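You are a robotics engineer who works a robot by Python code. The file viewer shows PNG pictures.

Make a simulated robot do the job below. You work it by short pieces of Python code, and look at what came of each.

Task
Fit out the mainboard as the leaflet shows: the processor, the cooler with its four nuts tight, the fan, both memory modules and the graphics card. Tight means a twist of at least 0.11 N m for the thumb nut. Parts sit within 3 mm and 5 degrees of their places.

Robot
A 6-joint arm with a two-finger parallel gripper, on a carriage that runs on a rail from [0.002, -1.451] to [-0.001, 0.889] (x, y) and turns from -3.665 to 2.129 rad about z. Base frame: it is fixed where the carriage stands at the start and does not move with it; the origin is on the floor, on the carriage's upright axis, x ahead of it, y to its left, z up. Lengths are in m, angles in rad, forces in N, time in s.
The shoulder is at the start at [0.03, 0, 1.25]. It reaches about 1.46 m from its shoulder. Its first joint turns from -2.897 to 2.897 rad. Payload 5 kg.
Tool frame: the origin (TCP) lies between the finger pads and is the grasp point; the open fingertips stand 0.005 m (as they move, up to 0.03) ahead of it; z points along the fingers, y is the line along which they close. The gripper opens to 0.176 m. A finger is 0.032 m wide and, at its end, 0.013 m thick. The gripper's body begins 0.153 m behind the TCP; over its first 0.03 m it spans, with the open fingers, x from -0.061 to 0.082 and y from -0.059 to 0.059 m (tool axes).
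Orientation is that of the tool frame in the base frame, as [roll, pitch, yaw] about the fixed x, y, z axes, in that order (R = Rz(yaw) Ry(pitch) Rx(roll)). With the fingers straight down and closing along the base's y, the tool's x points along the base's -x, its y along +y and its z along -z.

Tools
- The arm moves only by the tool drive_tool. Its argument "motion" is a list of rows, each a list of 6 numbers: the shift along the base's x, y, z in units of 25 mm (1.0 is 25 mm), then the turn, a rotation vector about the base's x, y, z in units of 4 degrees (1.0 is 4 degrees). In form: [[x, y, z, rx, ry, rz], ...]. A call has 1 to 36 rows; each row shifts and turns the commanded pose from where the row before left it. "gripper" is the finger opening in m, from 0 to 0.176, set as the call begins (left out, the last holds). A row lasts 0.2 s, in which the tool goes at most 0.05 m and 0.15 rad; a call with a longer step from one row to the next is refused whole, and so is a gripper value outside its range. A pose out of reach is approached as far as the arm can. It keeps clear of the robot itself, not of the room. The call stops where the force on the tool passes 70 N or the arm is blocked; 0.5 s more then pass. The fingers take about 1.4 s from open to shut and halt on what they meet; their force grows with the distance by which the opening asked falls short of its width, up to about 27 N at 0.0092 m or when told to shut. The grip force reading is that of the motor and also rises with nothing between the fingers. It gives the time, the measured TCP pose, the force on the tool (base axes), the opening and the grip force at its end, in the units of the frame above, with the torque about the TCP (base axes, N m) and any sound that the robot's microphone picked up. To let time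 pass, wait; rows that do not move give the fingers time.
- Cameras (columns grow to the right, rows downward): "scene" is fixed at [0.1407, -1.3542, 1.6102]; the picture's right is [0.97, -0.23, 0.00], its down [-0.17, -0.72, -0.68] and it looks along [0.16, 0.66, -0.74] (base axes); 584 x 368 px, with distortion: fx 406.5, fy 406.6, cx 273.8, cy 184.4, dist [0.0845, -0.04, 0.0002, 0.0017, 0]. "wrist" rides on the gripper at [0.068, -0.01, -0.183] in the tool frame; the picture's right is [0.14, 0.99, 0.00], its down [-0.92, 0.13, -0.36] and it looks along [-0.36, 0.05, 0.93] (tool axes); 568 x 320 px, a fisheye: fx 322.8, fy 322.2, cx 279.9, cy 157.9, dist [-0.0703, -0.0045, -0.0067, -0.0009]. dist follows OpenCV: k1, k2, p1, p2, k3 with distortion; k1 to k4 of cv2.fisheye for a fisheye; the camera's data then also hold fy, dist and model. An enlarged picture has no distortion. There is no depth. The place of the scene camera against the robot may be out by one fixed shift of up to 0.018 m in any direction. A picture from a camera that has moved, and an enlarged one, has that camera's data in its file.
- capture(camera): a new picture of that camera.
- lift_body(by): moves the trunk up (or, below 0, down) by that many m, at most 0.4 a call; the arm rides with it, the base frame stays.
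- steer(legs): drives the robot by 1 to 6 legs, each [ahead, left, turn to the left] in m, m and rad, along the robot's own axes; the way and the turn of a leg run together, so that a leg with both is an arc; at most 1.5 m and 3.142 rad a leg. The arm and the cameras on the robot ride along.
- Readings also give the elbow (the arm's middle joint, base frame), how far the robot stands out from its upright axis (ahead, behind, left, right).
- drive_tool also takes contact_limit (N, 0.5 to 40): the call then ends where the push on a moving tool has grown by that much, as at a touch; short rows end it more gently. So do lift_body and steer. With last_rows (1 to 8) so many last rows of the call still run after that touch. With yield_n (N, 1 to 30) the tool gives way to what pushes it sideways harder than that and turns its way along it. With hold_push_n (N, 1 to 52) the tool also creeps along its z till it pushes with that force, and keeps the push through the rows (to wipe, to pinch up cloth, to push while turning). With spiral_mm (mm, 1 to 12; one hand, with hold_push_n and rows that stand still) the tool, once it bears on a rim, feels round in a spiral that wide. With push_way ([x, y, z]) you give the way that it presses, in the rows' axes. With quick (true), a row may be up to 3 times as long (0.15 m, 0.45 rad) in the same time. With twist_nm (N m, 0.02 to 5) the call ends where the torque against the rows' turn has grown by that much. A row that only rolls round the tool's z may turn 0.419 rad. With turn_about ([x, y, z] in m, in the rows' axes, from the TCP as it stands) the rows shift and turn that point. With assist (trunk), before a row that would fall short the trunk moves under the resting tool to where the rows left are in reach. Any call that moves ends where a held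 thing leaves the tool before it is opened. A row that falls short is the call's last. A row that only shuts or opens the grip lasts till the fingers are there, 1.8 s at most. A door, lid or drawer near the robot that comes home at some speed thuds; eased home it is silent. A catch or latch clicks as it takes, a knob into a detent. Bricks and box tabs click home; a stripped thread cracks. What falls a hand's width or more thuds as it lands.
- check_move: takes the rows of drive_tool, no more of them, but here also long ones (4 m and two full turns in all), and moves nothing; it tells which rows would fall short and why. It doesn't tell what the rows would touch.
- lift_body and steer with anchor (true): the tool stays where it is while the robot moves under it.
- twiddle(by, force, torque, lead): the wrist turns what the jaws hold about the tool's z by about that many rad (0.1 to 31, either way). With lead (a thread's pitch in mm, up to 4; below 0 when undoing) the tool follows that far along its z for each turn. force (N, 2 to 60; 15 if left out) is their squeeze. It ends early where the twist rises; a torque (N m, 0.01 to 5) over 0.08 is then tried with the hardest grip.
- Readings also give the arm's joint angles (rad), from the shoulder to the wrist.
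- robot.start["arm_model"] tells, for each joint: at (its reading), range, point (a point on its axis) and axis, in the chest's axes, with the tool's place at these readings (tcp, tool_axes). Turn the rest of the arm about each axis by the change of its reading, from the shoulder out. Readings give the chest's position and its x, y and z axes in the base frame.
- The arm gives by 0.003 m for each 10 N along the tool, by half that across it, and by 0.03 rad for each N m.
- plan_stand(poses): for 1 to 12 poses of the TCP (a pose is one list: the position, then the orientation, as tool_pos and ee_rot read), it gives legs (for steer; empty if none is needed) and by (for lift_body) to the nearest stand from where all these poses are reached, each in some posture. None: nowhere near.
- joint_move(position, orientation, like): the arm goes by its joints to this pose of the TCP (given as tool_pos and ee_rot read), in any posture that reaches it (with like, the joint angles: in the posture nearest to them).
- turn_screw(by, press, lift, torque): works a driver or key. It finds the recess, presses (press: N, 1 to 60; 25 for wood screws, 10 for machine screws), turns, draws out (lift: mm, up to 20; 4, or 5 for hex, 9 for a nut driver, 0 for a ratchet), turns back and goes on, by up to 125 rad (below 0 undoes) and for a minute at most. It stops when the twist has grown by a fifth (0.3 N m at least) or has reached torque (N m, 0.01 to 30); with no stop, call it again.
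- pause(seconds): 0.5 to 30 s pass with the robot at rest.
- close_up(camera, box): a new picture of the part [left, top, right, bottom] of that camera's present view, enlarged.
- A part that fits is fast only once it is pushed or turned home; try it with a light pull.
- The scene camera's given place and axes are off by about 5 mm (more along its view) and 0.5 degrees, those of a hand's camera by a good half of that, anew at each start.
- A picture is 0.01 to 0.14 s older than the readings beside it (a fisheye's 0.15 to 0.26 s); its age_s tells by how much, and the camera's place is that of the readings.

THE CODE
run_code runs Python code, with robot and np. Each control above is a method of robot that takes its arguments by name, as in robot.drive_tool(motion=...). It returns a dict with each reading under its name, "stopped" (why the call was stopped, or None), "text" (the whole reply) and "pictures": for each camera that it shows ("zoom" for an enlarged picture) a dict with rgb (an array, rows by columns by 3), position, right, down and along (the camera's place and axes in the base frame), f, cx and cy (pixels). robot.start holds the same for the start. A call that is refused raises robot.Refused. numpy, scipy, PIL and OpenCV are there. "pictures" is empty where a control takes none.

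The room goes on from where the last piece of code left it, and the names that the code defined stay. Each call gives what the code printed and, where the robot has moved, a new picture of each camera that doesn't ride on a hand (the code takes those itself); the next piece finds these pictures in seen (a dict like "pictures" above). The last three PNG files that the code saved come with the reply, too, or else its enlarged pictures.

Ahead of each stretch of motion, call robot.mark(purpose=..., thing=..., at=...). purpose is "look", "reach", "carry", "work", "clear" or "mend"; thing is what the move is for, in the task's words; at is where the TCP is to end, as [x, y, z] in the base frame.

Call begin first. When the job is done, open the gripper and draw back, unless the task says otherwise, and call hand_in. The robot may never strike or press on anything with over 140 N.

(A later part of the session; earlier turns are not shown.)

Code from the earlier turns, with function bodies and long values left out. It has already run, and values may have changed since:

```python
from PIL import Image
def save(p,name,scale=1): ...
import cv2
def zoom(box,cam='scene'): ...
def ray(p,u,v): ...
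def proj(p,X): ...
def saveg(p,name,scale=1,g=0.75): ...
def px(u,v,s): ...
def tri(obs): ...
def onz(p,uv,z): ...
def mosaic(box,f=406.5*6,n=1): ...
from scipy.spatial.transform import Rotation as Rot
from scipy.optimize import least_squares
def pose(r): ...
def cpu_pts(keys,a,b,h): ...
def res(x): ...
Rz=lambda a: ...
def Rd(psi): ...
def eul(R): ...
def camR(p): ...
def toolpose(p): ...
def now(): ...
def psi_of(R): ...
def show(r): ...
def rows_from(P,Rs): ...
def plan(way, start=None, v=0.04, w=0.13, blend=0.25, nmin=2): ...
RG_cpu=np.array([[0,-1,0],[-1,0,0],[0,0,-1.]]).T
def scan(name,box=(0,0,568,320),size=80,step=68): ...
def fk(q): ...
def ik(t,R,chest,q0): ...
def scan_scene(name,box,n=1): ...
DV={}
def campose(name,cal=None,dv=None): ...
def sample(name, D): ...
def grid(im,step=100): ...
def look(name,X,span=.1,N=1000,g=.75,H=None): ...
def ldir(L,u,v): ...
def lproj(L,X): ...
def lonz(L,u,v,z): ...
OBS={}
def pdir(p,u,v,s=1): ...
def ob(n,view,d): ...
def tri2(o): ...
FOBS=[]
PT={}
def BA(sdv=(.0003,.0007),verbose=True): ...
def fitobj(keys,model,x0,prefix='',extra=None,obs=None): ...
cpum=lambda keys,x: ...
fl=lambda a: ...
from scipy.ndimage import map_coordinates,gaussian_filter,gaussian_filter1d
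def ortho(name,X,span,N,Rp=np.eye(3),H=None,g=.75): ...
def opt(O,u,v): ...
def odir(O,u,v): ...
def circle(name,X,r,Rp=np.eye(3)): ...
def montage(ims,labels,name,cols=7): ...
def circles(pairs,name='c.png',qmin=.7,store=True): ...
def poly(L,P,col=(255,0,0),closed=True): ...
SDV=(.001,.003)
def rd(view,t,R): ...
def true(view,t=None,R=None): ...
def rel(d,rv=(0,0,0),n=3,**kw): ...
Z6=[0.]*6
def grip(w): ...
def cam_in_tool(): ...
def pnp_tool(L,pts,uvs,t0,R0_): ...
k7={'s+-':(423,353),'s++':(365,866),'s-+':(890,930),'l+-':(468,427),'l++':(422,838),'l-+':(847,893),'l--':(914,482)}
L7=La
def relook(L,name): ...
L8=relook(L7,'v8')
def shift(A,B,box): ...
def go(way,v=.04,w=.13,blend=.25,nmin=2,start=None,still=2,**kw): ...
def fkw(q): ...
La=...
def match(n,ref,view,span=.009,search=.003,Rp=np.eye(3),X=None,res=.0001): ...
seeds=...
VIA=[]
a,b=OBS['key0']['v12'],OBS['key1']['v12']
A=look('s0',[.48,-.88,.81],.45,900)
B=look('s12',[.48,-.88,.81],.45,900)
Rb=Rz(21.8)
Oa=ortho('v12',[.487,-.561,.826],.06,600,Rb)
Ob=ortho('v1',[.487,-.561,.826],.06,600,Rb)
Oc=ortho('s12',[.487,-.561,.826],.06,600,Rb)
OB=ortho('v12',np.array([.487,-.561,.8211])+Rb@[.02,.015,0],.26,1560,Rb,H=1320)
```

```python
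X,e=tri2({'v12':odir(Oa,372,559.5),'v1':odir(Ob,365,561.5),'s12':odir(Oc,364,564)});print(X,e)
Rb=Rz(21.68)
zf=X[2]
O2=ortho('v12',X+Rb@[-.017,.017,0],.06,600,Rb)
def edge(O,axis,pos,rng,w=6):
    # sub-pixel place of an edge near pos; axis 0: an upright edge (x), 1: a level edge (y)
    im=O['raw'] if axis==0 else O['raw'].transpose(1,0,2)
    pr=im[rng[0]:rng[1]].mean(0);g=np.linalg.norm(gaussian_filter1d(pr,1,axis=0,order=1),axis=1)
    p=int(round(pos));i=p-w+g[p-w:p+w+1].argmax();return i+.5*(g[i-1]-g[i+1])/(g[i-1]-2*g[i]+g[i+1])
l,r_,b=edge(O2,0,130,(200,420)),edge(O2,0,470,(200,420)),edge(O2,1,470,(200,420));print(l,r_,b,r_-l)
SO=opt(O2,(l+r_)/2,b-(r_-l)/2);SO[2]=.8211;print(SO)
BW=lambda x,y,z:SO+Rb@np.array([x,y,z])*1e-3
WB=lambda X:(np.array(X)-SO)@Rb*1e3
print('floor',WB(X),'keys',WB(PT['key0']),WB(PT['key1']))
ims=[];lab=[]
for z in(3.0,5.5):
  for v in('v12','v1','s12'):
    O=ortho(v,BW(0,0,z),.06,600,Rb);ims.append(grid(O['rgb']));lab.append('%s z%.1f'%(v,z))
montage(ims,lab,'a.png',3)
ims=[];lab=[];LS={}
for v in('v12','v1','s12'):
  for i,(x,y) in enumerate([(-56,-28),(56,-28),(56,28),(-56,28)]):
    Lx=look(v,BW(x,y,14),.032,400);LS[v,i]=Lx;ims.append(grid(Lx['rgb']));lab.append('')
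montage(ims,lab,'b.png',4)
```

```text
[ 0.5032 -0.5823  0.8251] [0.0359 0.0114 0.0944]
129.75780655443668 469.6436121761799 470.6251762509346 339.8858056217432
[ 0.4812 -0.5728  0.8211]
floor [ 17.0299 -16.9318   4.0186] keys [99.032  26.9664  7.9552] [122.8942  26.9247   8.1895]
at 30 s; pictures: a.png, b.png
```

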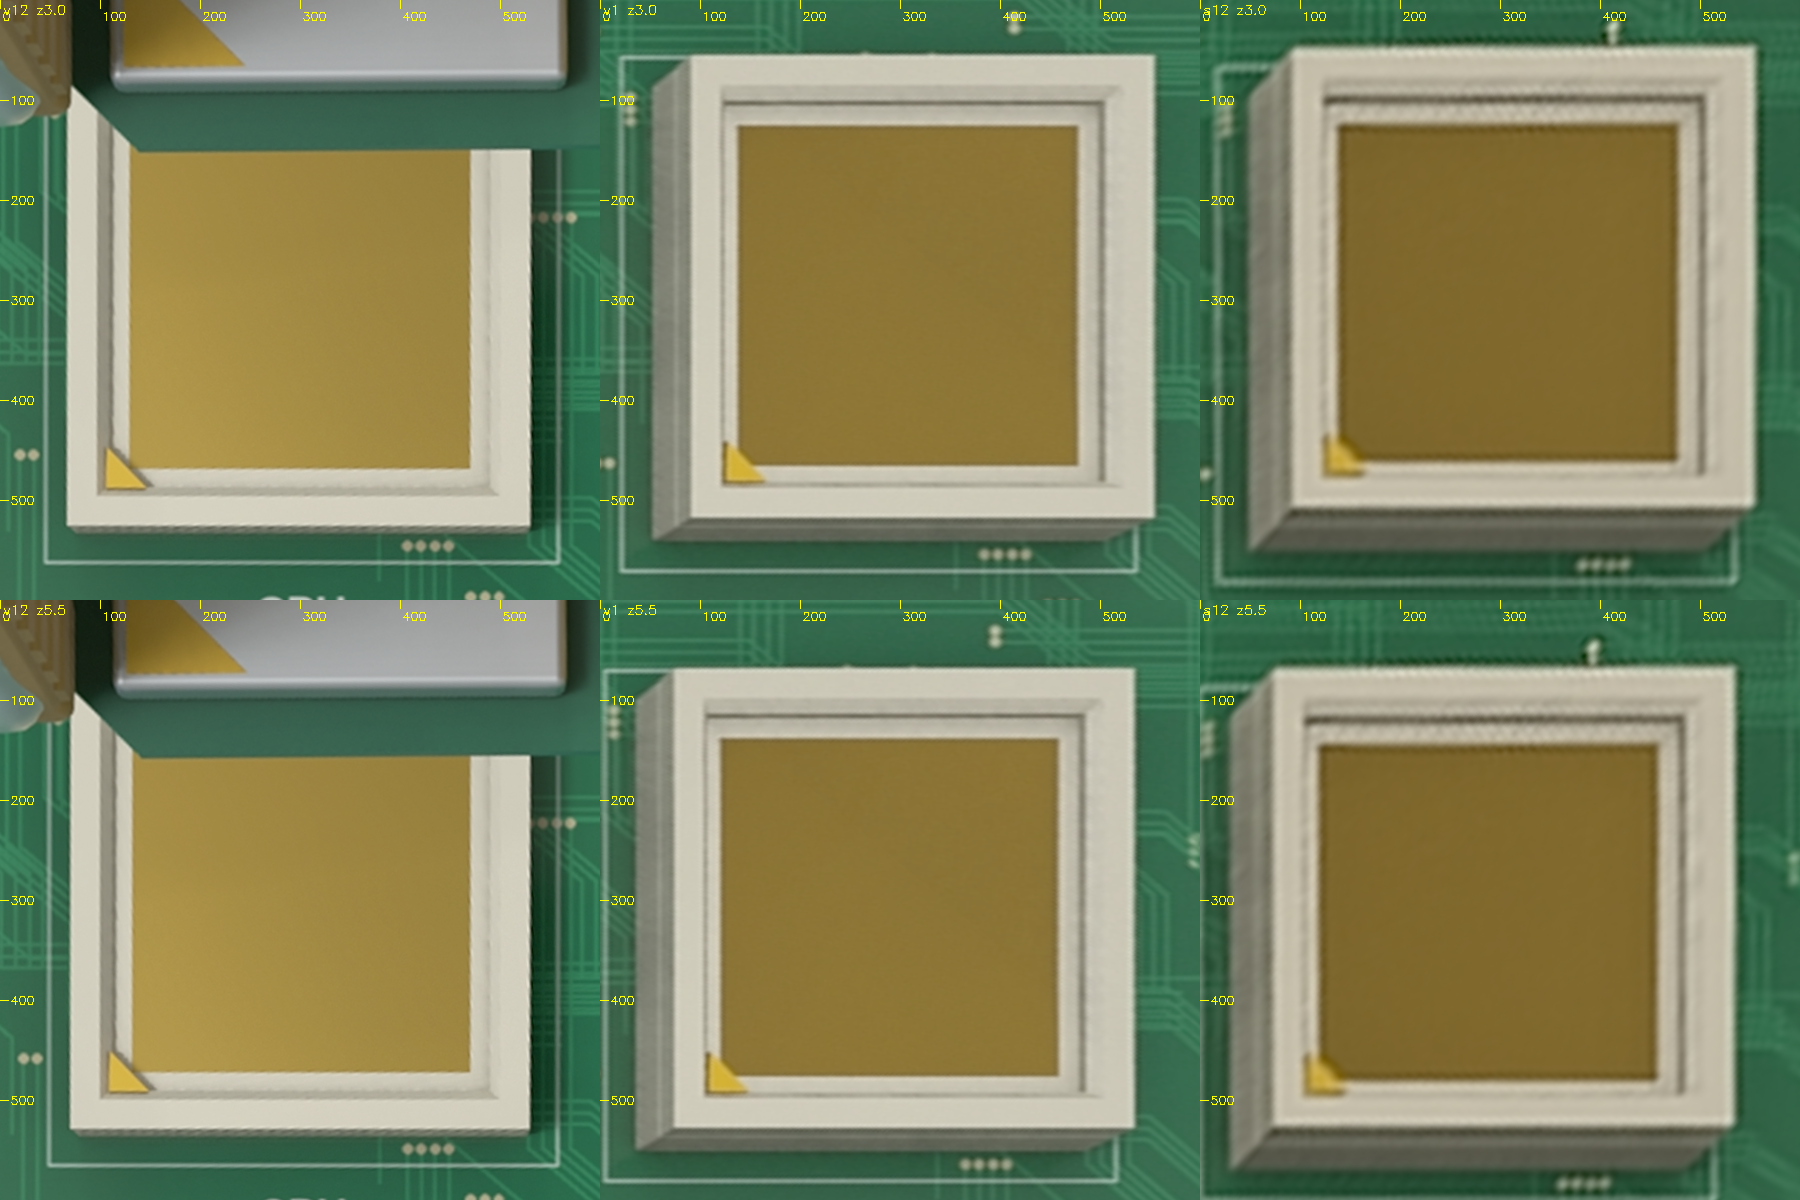

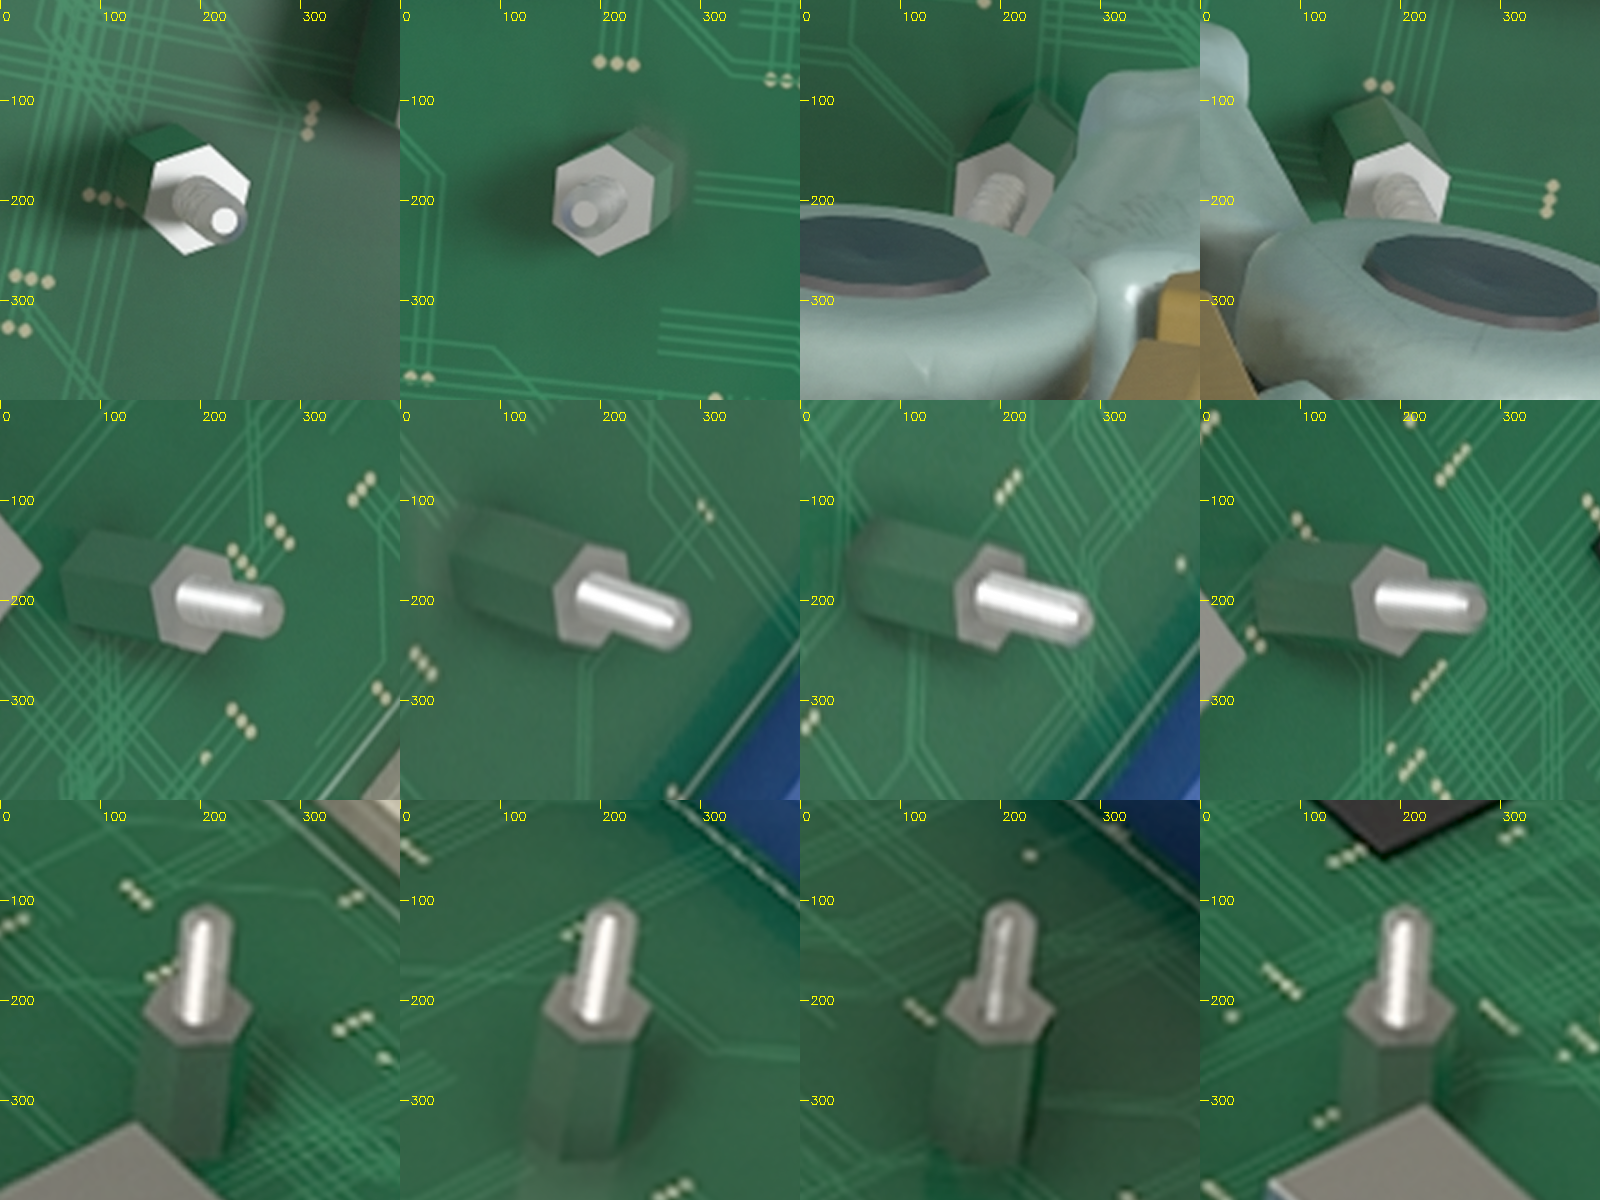

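```python
for i,(a,b,c) in enumerate([((224,221),(272,611-400),(207,918-800)),((584-400,214),(679-400,625-400),(612-400,914-800))]):
    X,e=tri2({'v12':ldir(LS['v12',i],*a),'v1':ldir(LS['v1',i],*b),'s12':ldir(LS['s12',i],*c)});print('stud tip',WB(X),e)
REF={}
for n in VIA:
    t,R=campose('v12');d=R@OBS[n]['v12'];REF[n]=('v12',t+d*(.8211-t[2])/d[2])
def solve_dv(view,P,D,sig=.0003,prior=(.003,.01)):
    def f(x):
        t,R=campose(view,dv={view:x});E=(np.array(P)-t)@R;o=((E/np.linalg.norm(E,axis=1)[:,None]-np.array(D))/sig).ravel()
        return np.r_[o/(1+(o/1.5)**2)**.4,x/np.repeat(prior,3)]
    def f0(x):
        t,R=campose(view,dv={view:x});E=(np.array(P)-t)@R
        return np.r_[((E/np.linalg.norm(E,axis=1)[:,None]-np.array(D))/sig).ravel(),x/np.repeat(prior,3)]
    s=least_squares(f0,np.zeros(6),x_scale=.001,loss='soft_l1');s=least_squares(f,s.x,x_scale=.001);DV[view]=s.x
    return np.sqrt((s.fun[:-6]**2).mean()*1.5)
def locate(view,cmin=.8):
    DV.setdefault(view,np.zeros(6))
    for search in(.005,.0012):
        P=[];D=[]
        for n,(ref,X) in REF.items():
            d,c=match(n,ref,view,search=search,X=X)
            if c>cmin: P.append(X);D.append(d)
        e=solve_dv(view,P,D)
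    t,R=true(view);print(view,len(P),'pts rms %.2f'%e,'dv',(DV[view][:3]*1e3).round(2),np.degrees(DV[view][3:]).round(2),'tool in board',WB(t).round(2),psi_of(Rb.T@R).round(2))
    return t,R
k8={k:(u-1.2,v) for k,(u,v) in k7.items()}
HT,HR=pnp_tool(L7,cpu_pts(k8,.0374,.0299,.003),k8.values(),[0,0,.03],RG_cpu.T)
def tool_for(X,Robj,HT,HR):
    R=Robj@HR.T;return np.array(X)-R@HT,R
def held(view):
    t,R=true(view);print('held in board',WB(t+R@HT).round(2),Rot.from_matrix(Rb.T@R@HR).as_euler('xyz',degrees=True).round(2))
locate('v12');held('v12')
robot.mark(purpose='carry',thing='processor',at=fl(BW(0,0,35.5)))
r=go([rd('v12',*tool_for(BW(0,0,12),Rb,HT,HR))],v=.025)
scan('v13',(90,0,480,215));locate('v13');held('v13')
La=look('v13',BW(0,0,6),.1,1200);save(La,'a.png')
scan_scene('s13',[280,120,376,180]);save(look('s13',BW(0,0,8),.09,1000),'b.png')
```

```text
stud tip [-55.9672 -27.7724  23.3342] [0.0373 0.1303 0.3462]
stud tip [ 55.9375 -27.7788  23.1992] [0.0455 0.0544 0.1261]
in tool mm [-0.1927 -0.081  28.8453] deg [-0.016   0.5982 -0.4409] rms 0.6079859888010879
v12 35 pts rms 0.00 dv [ 0.5   0.21 -0.04] [ 0.05 -0.05 -0.  ] tool in board [  8.     8.18 134.29] [ 0.   -0.47 90.08]
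held in board [  8.08   8.61 105.45] [-0.13  0.02  0.52]
{'stopped': None, 'time_s': 31.7, 'tool_pos': [0.4806, -0.5731, 0.8623], 'ee_rot': [3.141, 0.008, -1.191], 'force': [-0.5, -0.2, 0.3], 'torque': [-0.02, 0.02, 0.02], 'width': 0.0369, 'gripper_force': 6.0, 'joint angles': [0.693, 0.508, 0.0, 2.218, 0.007, 0.426, -2.649]}
  > mean force: [0.18, -0.1, -0.33]
  > joints allow a turn about the tool's z of: [5.585, -0.349]
  at [ 0.4797 -0.573   0.8617] [  0.0346  -0.484  111.8373] err mm [-1.0274  0.5777 -0.3002] deg [-0.0743 -0.0437  0.5964]
v13 24 pts rms 0.41 dv [1.58 0.15 0.02] [ 0.1   0.13 -0.09] tool in board [ 0.15 -0.03 40.61] [ 0.12 -0.63 90.06]
held in board [ 0.17  0.48 11.77] [0.03 0.13 0.51]
at 32 s; pictures: scene, a.png, b.png
```

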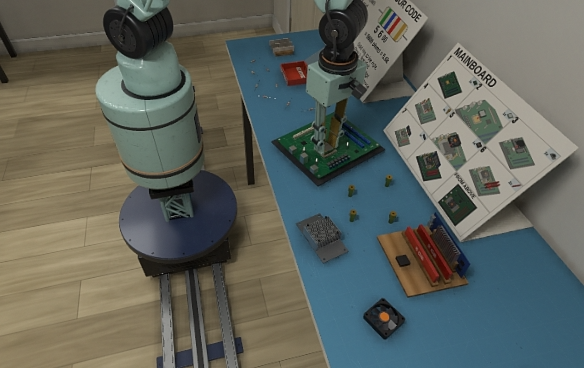

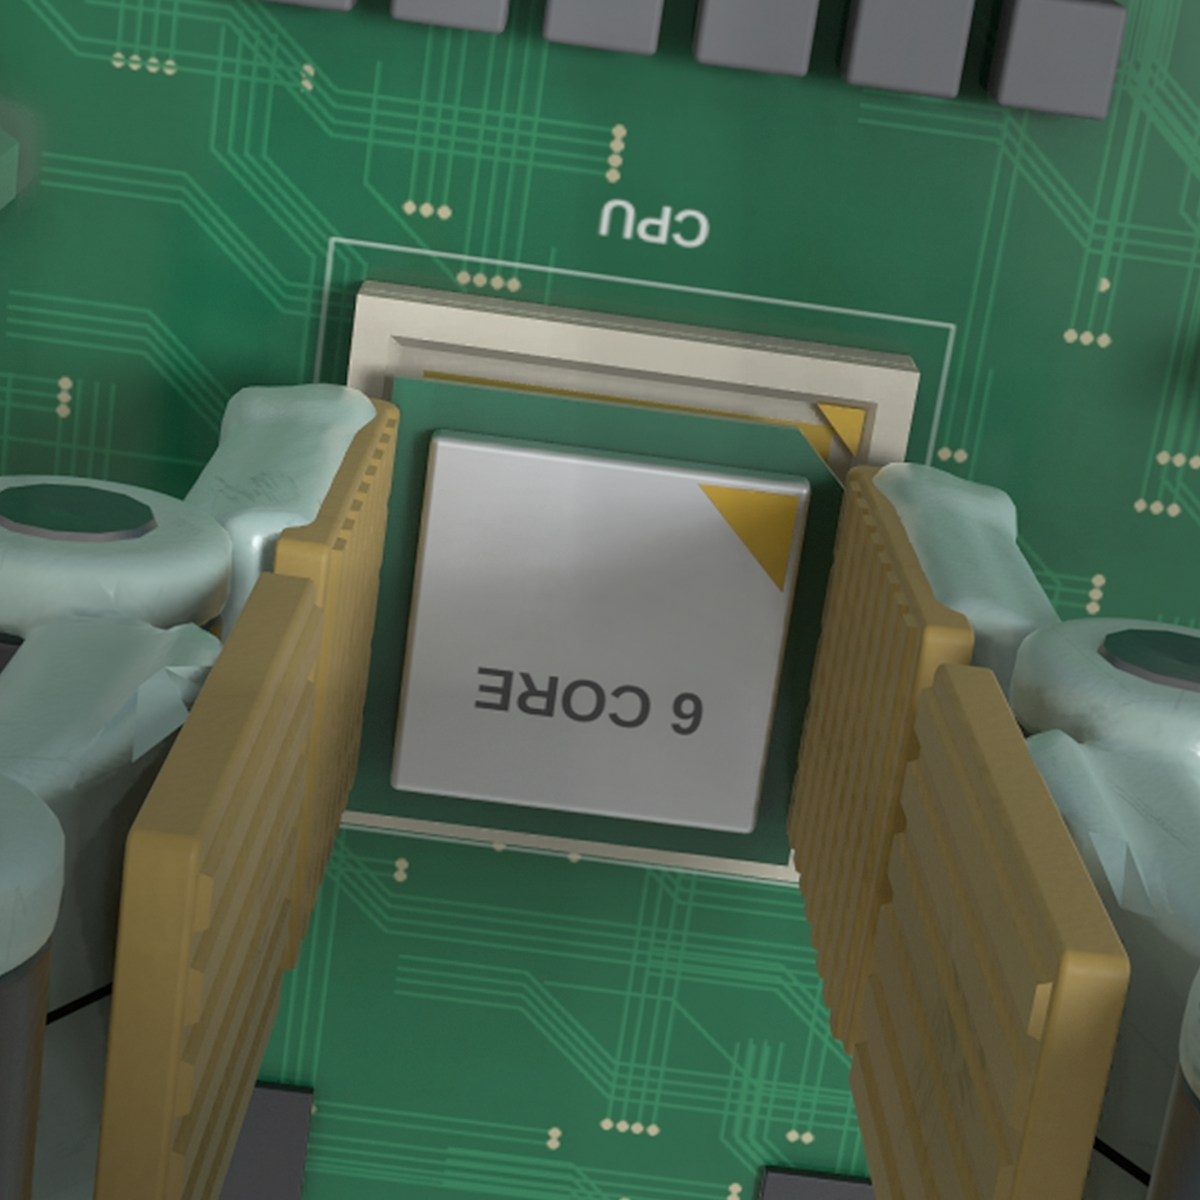

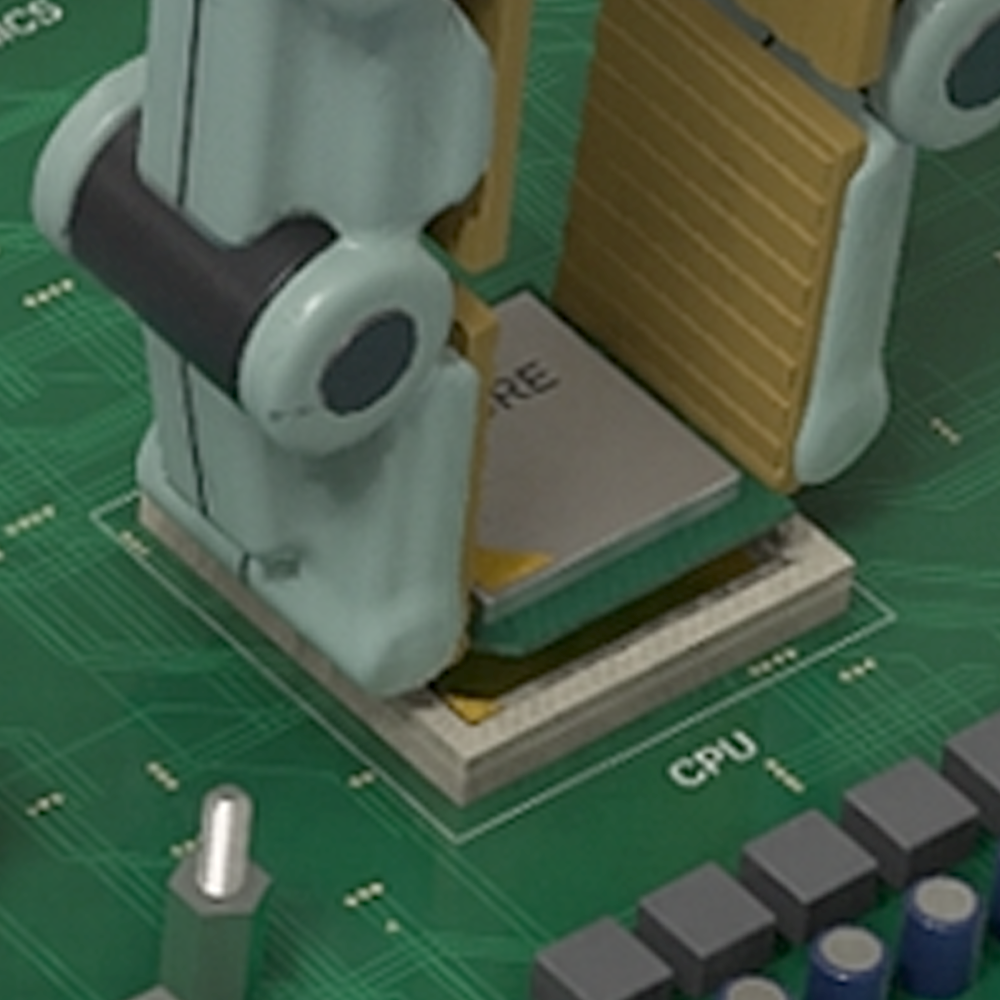

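```python
def rel(d,rv=(0,0,0),n=3,still=2,**kw):
    wt=np.array([1.]*(n-1)+[.5]);wt/=wt.sum()
    rows=[fl(np.r_[np.array(d)/.025,np.array(rv)/4]*a) for a in wt]+[Z6]*still
    r=robot.drive_tool(motion=rows,**kw);show(r);return r
def brows(steps):
    # steps: (dx,dy,dz mm in the board's axes, optional turn about x,y,z in degrees)
    return [fl(np.r_[Rb@np.array(s[:3],float)/25,Rb@np.array(s[3:6] if len(s)>3 else (0,0,0),float)/4]) for s in steps]
r=robot.drive_tool(motion=brows([(-.17,-.45,-1.5,0,0,-.45),(0,0,-1.3),(0,0,-1.),(0,0,-.7),(0,0,-.5),(0,0,-.4)])+[Z6]*2,contact_limit=3);show(r)
if r['stopped']: show(robot.pause(seconds=.5))
scan('v14',(90,0,480,215));locate('v14');held('v14');print(shift(L8,relook(L7,'v14'),(490,670,820,800)))
La=look('v14',BW(0,0,6),.08,1200);save(La,'a.png')
scan_scene('s14',[280,120,376,180]);save(look('s14',BW(0,0,8),.09,1000),'b.png')
```

```text
{'stopped': "stopped in row 6: the force on the tool changed by as much as was asked; the commanded pose now lies on the row's line, as far along as the tool got", 'time_s': 33.4, 'tool_pos': [0.4808, -0.572, 0.8577], 'ee_rot': [3.138, 0.009, -1.198], 'force': [0.1, -1.0, -0.8], 'torque': [0.01, -0.06, -0.01], 'width': 0.0369, 'gripper_force': 6.0, 'joint angles': [0.693, 0.513, 0.0, 2.222, 0.007, 0.415, -2.641]}
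  > joints allow a turn about the tool's z of: [5.585, -0.349]
  > stopped in row 6: the force on the tool changed by as much as was asked; the commanded pose now lies on the row's line, as far along as the tool got
{'stopped': None, 'time_s': 33.9, 'tool_pos': [0.4808, -0.572, 0.8577], 'ee_rot': [3.138, 0.009, -1.198], 'force': [-0.1, -0.3, -0.8], 'torque': [-0.02, -0.02, -0.01], 'width': 0.0369, 'gripper_force': 6.4, 'joint angles': [0.693, 0.513, 0.0, 2.222, 0.007, 0.415, -2.641]}
  > mean force: [-0.03, -0.11, -0.04]
v14 23 pts rms 0.41 dv [-0.09 -0.15  0.5 ] [ 0.06  0.06 -0.01] tool in board [ 0.17 -0.27 36.89] [ 0.08 -0.48 89.57]
held in board [0.21 0.17 8.05] [-0.11  0.1   0.02]
(array([-0.092 , -0.1252], dtype=float32), 0.9344419385273577)
at 34 s; pictures: scene, a.png, b.png
```

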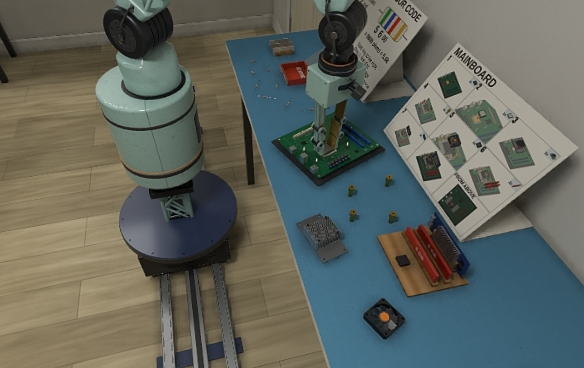

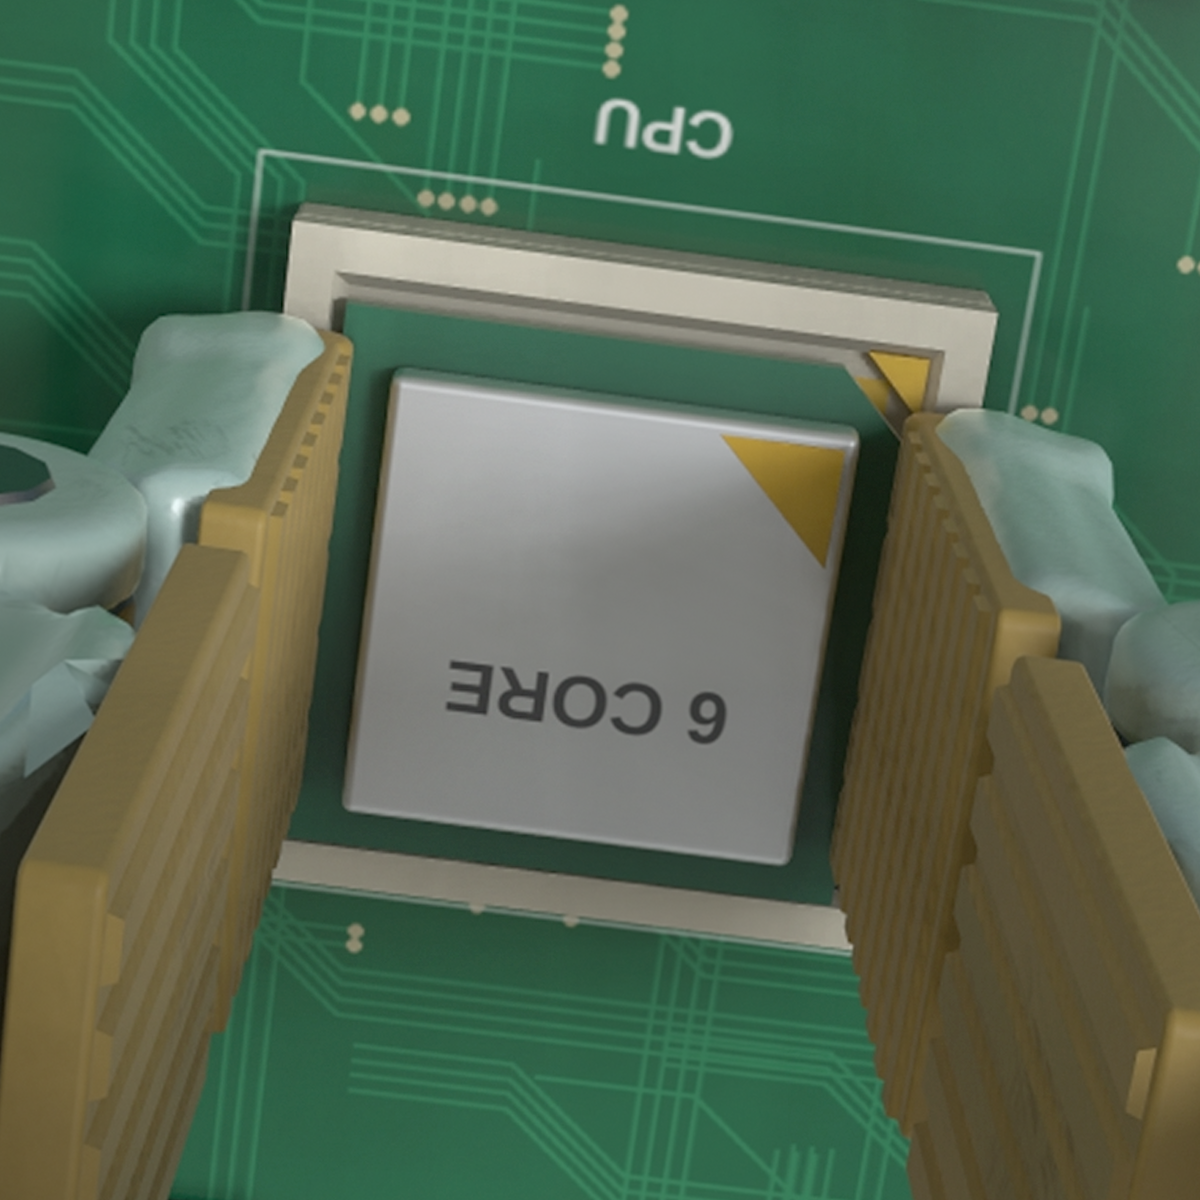

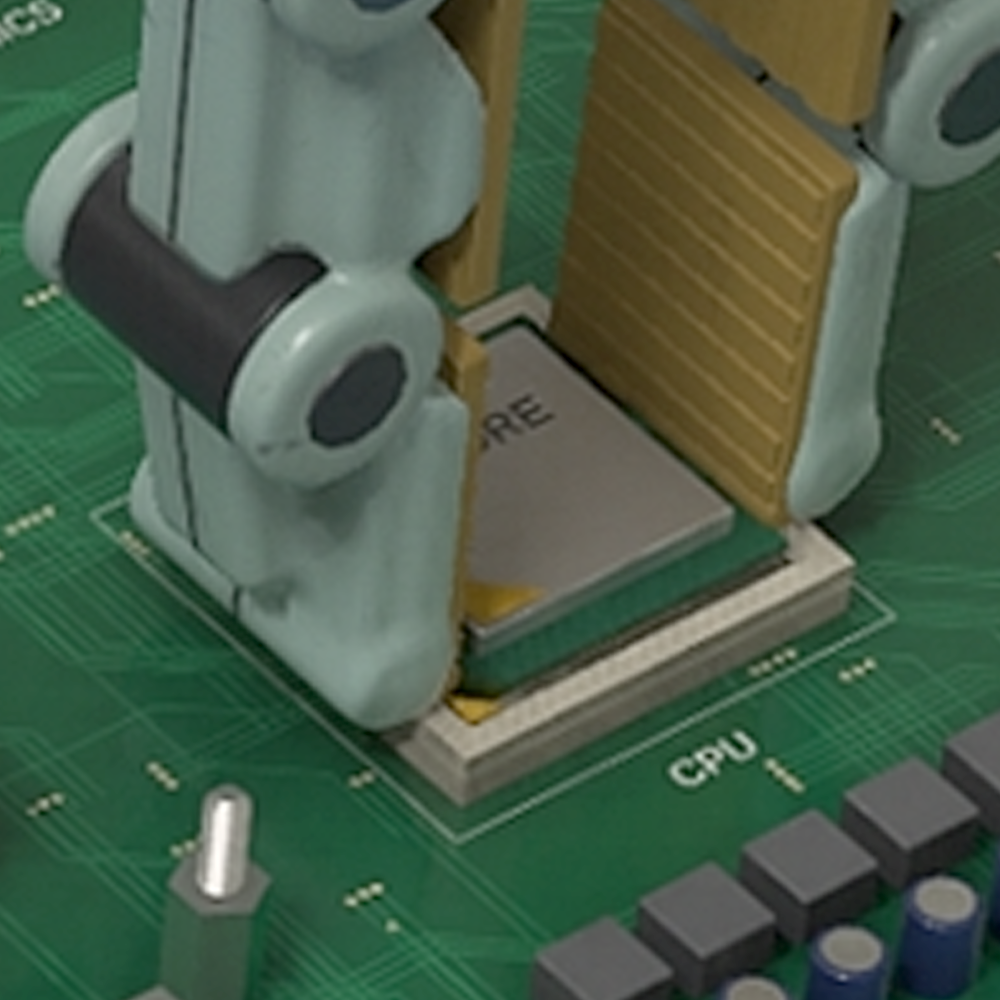

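```python
robot.mark(purpose='clear',thing='processor',at=fl(BW(0,0,37)))
r=robot.drive_tool(motion=[Z6]*4,gripper=.044);show(r)
scan('v15',(90,0,480,215));locate('v15')
L15=relook(L7,'v15');save(L15,'a.png')
scan_scene('s15',[280,120,376,180]);save(look('s15',BW(0,0,8),.09,1000),'b.png')
scan_scene('s15b',[290,200,386,280])
Lc=look('s15b',[.365,-.845,.82],.15,1200);save(Lc,'c.png')
```

```text
{'stopped': None, 'time_s': 35.3, 'tool_pos': [0.4808, -0.572, 0.8577], 'ee_rot': [3.138, 0.009, -1.198], 'force': [0.5, -0.1, 0.0], 'torque': [0.01, -0.01, 0.01], 'width': 0.044, 'gripper_force': 0.1, 'joint angles': [0.693, 0.513, 0.0, 2.222, 0.007, 0.415, -2.641]}
  > mean force: [-0.13, -0.28, -0.1]
  > joints allow a turn about the tool's z of: [5.585, -0.349]
v15 22 pts rms 0.42 dv [-0.09 -0.15  0.49] [ 0.06  0.06 -0.01] tool in board [ 0.16 -0.25 36.88] [ 0.08 -0.48 89.58]
at 35 s; pictures: scene, a.png, b.png, c.png
```

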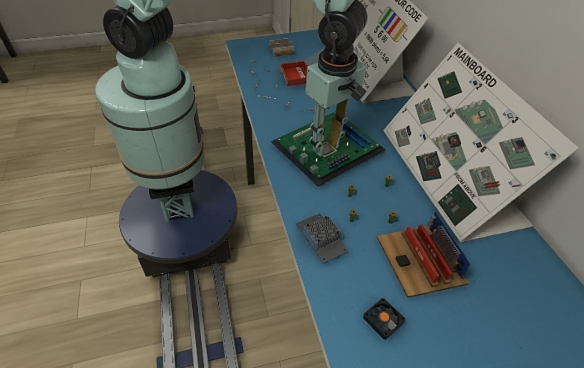

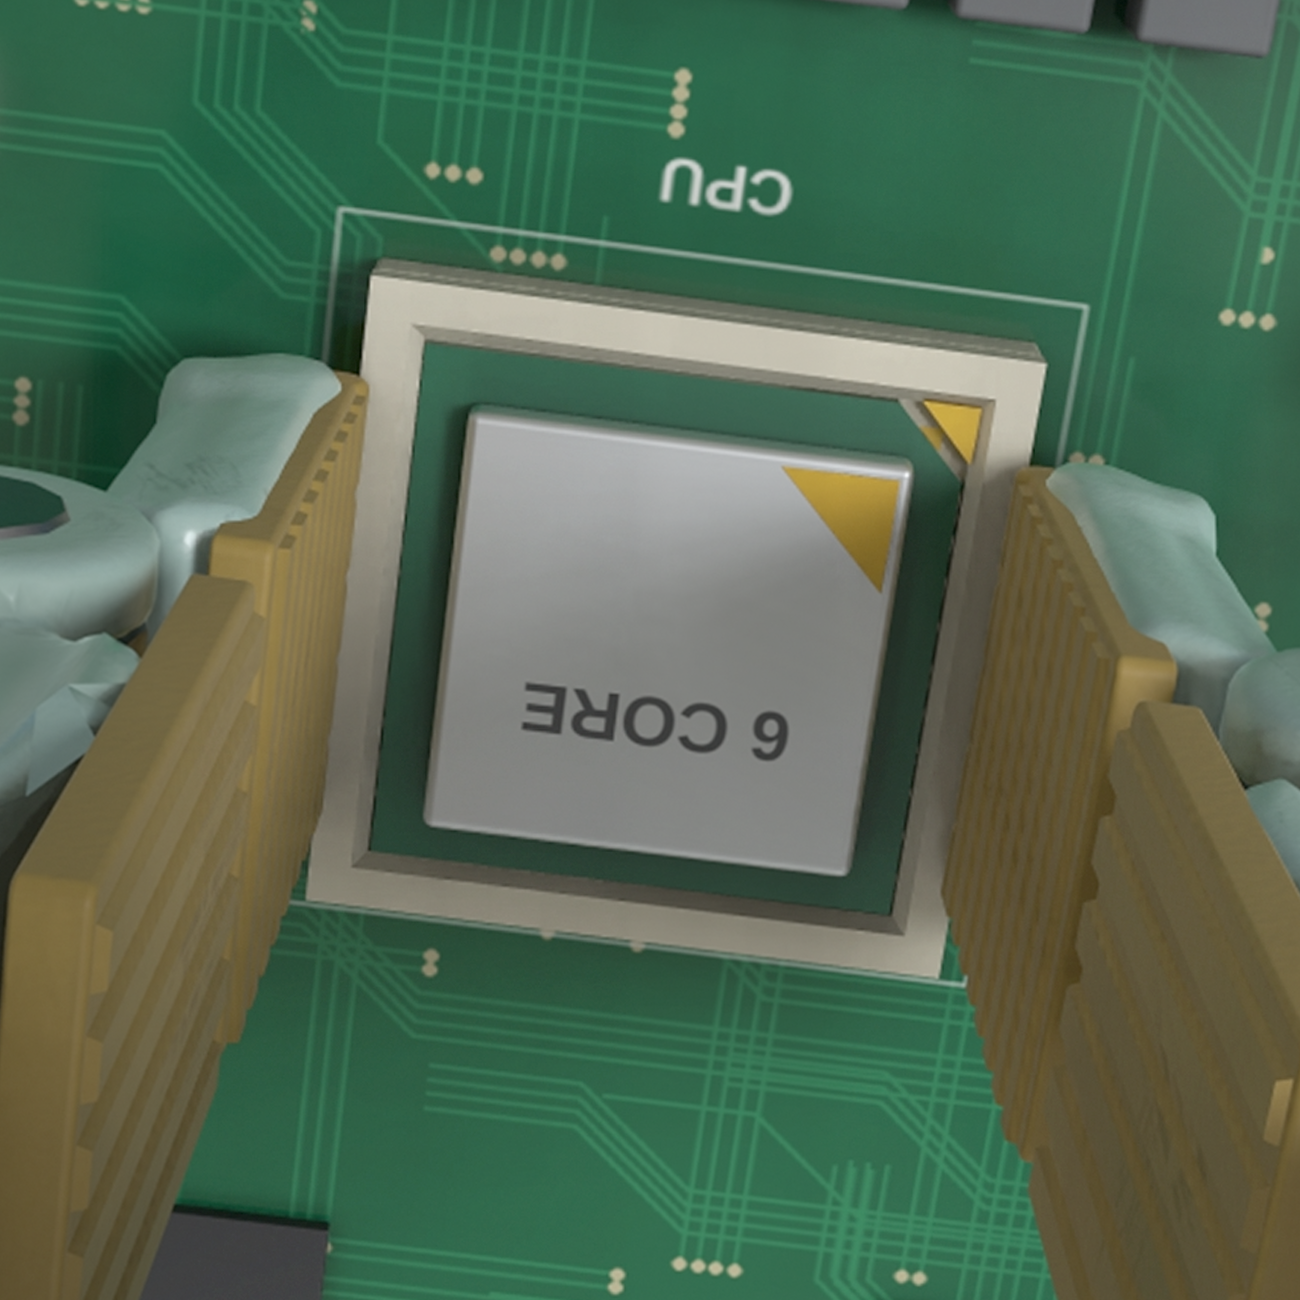

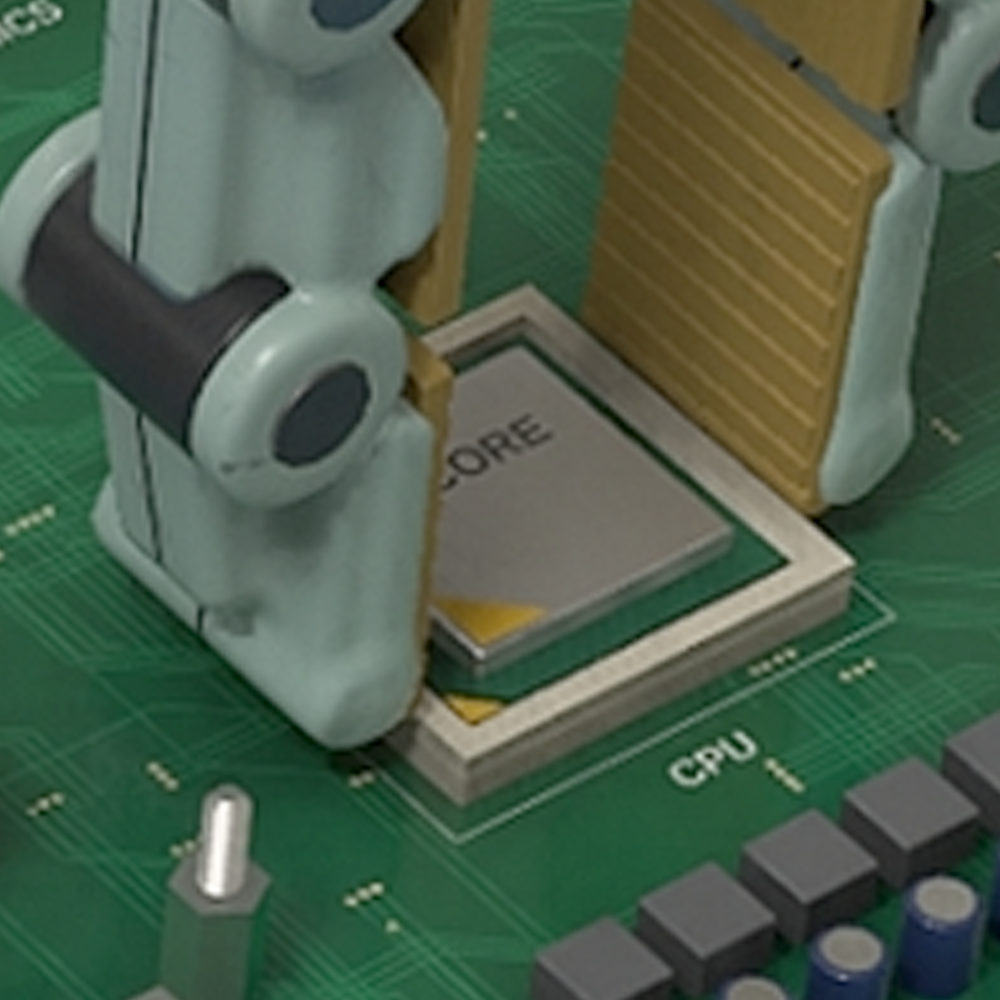

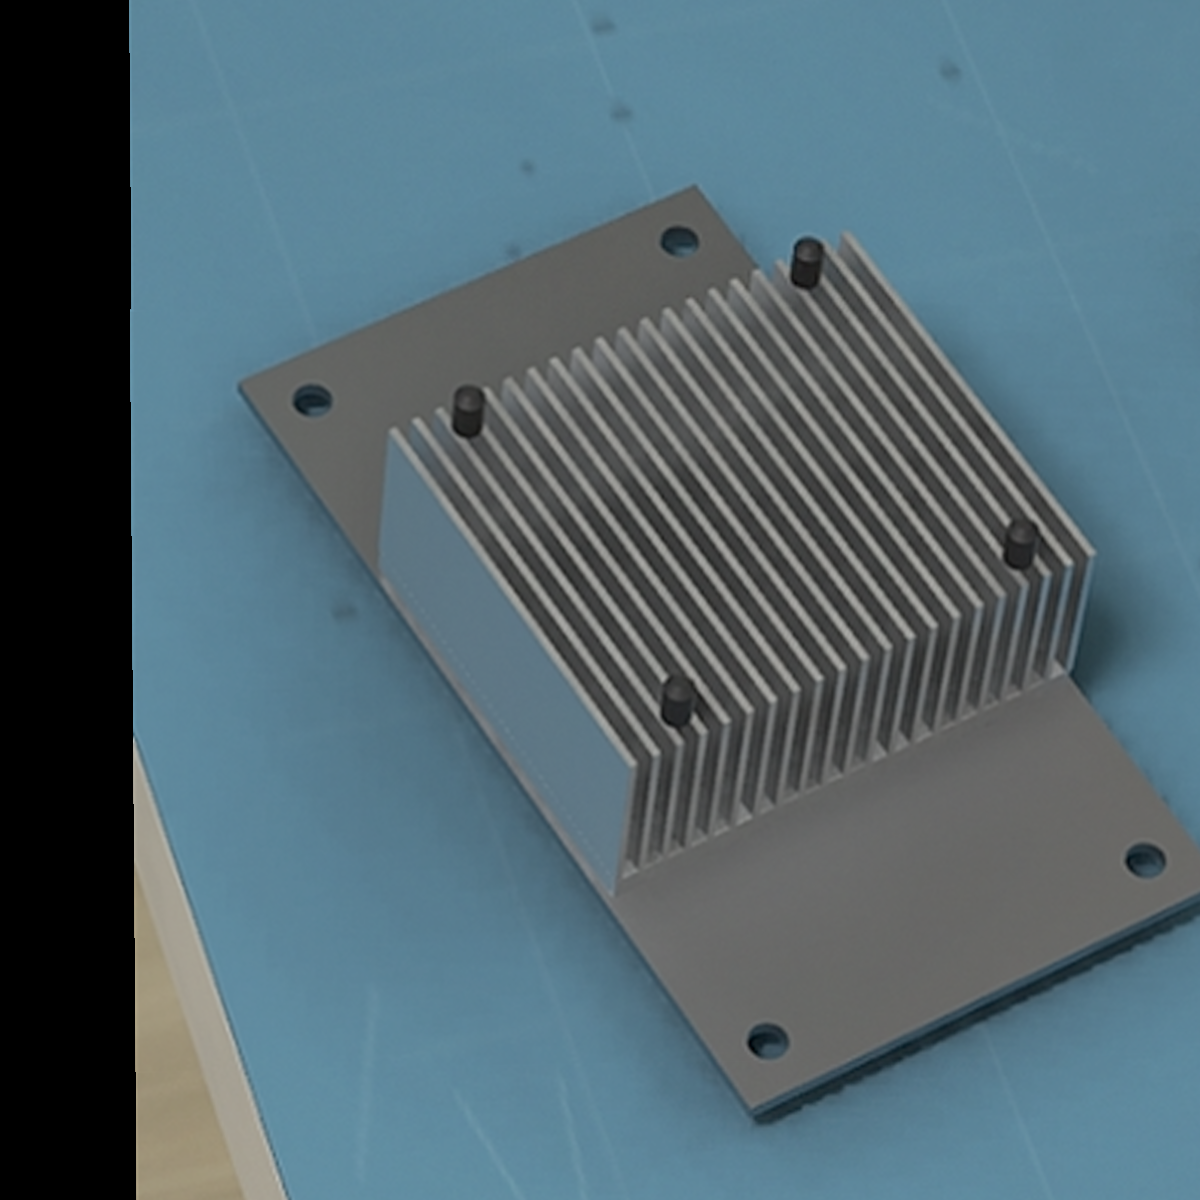

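```python
k15={'s+-':(426,341),'s++':(369,849),'s-+':(890,914),'l+-':(470,414),'l++':(423,823),'l-+':(847,877),'l--':(912,469)}
HT,HR=pnp_tool(L7,cpu_pts(k15,.0374,.0299,.003),k15.values(),[0,0,.03],RG_cpu.T);held('v15')
print([PT['ch%d'%i] for i in range(4)],PT['dot0'],[PT['nut%d'%i] for i in range(4)])
zc=np.mean([PT['ch%d'%i][2] for i in range(4)])
for i,uv in enumerate([(312,400),(680,241),(1146,860),(768,1041)]): PT['chn%d'%i]=lonz(Lc,*uv,zc)
o=circles([('chn%d'%i,'s15b') for i in range(4)])
Hs=np.array([o['chn%d'%i,'s15b']['X'] for i in range(4)]);CC=Hs.mean(0);ax=Hs[0]+Hs[1]-Hs[2]-Hs[3];yawC=np.degrees(np.arctan2(ax[1],ax[0]))
print(CC,yawC,(Hs-CC)@Rz(yawC)*1e3)
for z in(.030,.032): print(z,np.array([(lonz(Lc,*uv,zc+z)-CC)@Rz(yawC)*1e3 for uv in[(389,431),(849,232),(1097,551),(630,768)]]))
robot.mark(purpose='reach',thing='cooler',at=fl(CC+[0,0,.036]))
t,R=true('v15')
way=[(t+[0,0,.075],R),(CC+[0,0,.125],Rd(yawC)),(CC+[0,0,.09],Rd(yawC))]
c=robot.check_move(motion=plan(way,(t,R)))['text'];print(c)
if c.startswith('every'):
    r=go(way,start=(t,R),gripper=.086)
    scan('v16',(130,0,440,260));scan_scene('s16',[280,120,410,280])
    La=look('v16',CC,.18,1200);save(La,'a.png')
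```

```text
in tool mm [ 0.2518 -0.0091 30.7035] deg [-0.4377  0.8682 -0.5215] rms 0.5502831890178977
held in board [ 0.12 -0.25  6.18] [-0.38  0.52  0.1 ]
[array([ 0.3528, -0.8655,  0.8064]), array([ 0.4076, -0.855 ,  0.8065]), array([ 0.4285, -0.9646,  0.8068]), array([ 0.374 , -0.9751,  0.8065])] [ 0.3916 -1.0238  0.7992] [array([ 0.4984, -0.7315,  0.8335]), array([ 0.6056, -0.7206,  0.8338]), array([ 0.4728, -0.8094,  0.8336]), array([ 0.5637, -0.8358,  0.8338])]
[ 0.3827 -0.8438  0.8065] 103.89707260292886 [[ 55.6752  27.9464   0.    ]
 [ 55.7256 -27.9464   0.    ]
 [-55.6669 -27.947    0.    ]
 [-55.734   27.947    0.    ]]
0.03 [[ 27.982   34.5368  30.    ]
 [ 27.8152 -33.2039  30.    ]
 [-29.2397 -33.5318  30.    ]
 [-29.5739  34.5581  30.    ]]
0.032 [[ 26.7326  35.3941  32.    ]
 [ 26.5662 -32.1704  32.    ]
 [-30.3402 -32.4974  32.    ]
 [-30.6735  35.4153  32.    ]]
every row is in reach
{'stopped': None, 'time_s': 38.4, 'tool_pos': [0.3825, -0.8417, 0.8969], 'ee_rot': [-3.138, -0.003, -1.329], 'force': [-0.3, 0.1, -0.4], 'torque': [-0.01, 0.0, -0.02], 'width': 0.086, 'gripper_force': 0.0, 'joint angles': [1.07, 0.599, 0.0, 1.876, 0.003, 0.663, -2.883]}
  > mean force: [0.05, -0.36, -0.53]
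  > joints allow a turn about the tool's z of: [5.76, 0.0]
  at [ 0.381  -0.8434  0.8956] [ -0.0988   0.1773 103.8486] err mm [-1.7137  0.386  -0.9424] deg [-0.1485 -0.1384 -0.0483]
at 38 s; pictures: scene, c.png, a.png
```

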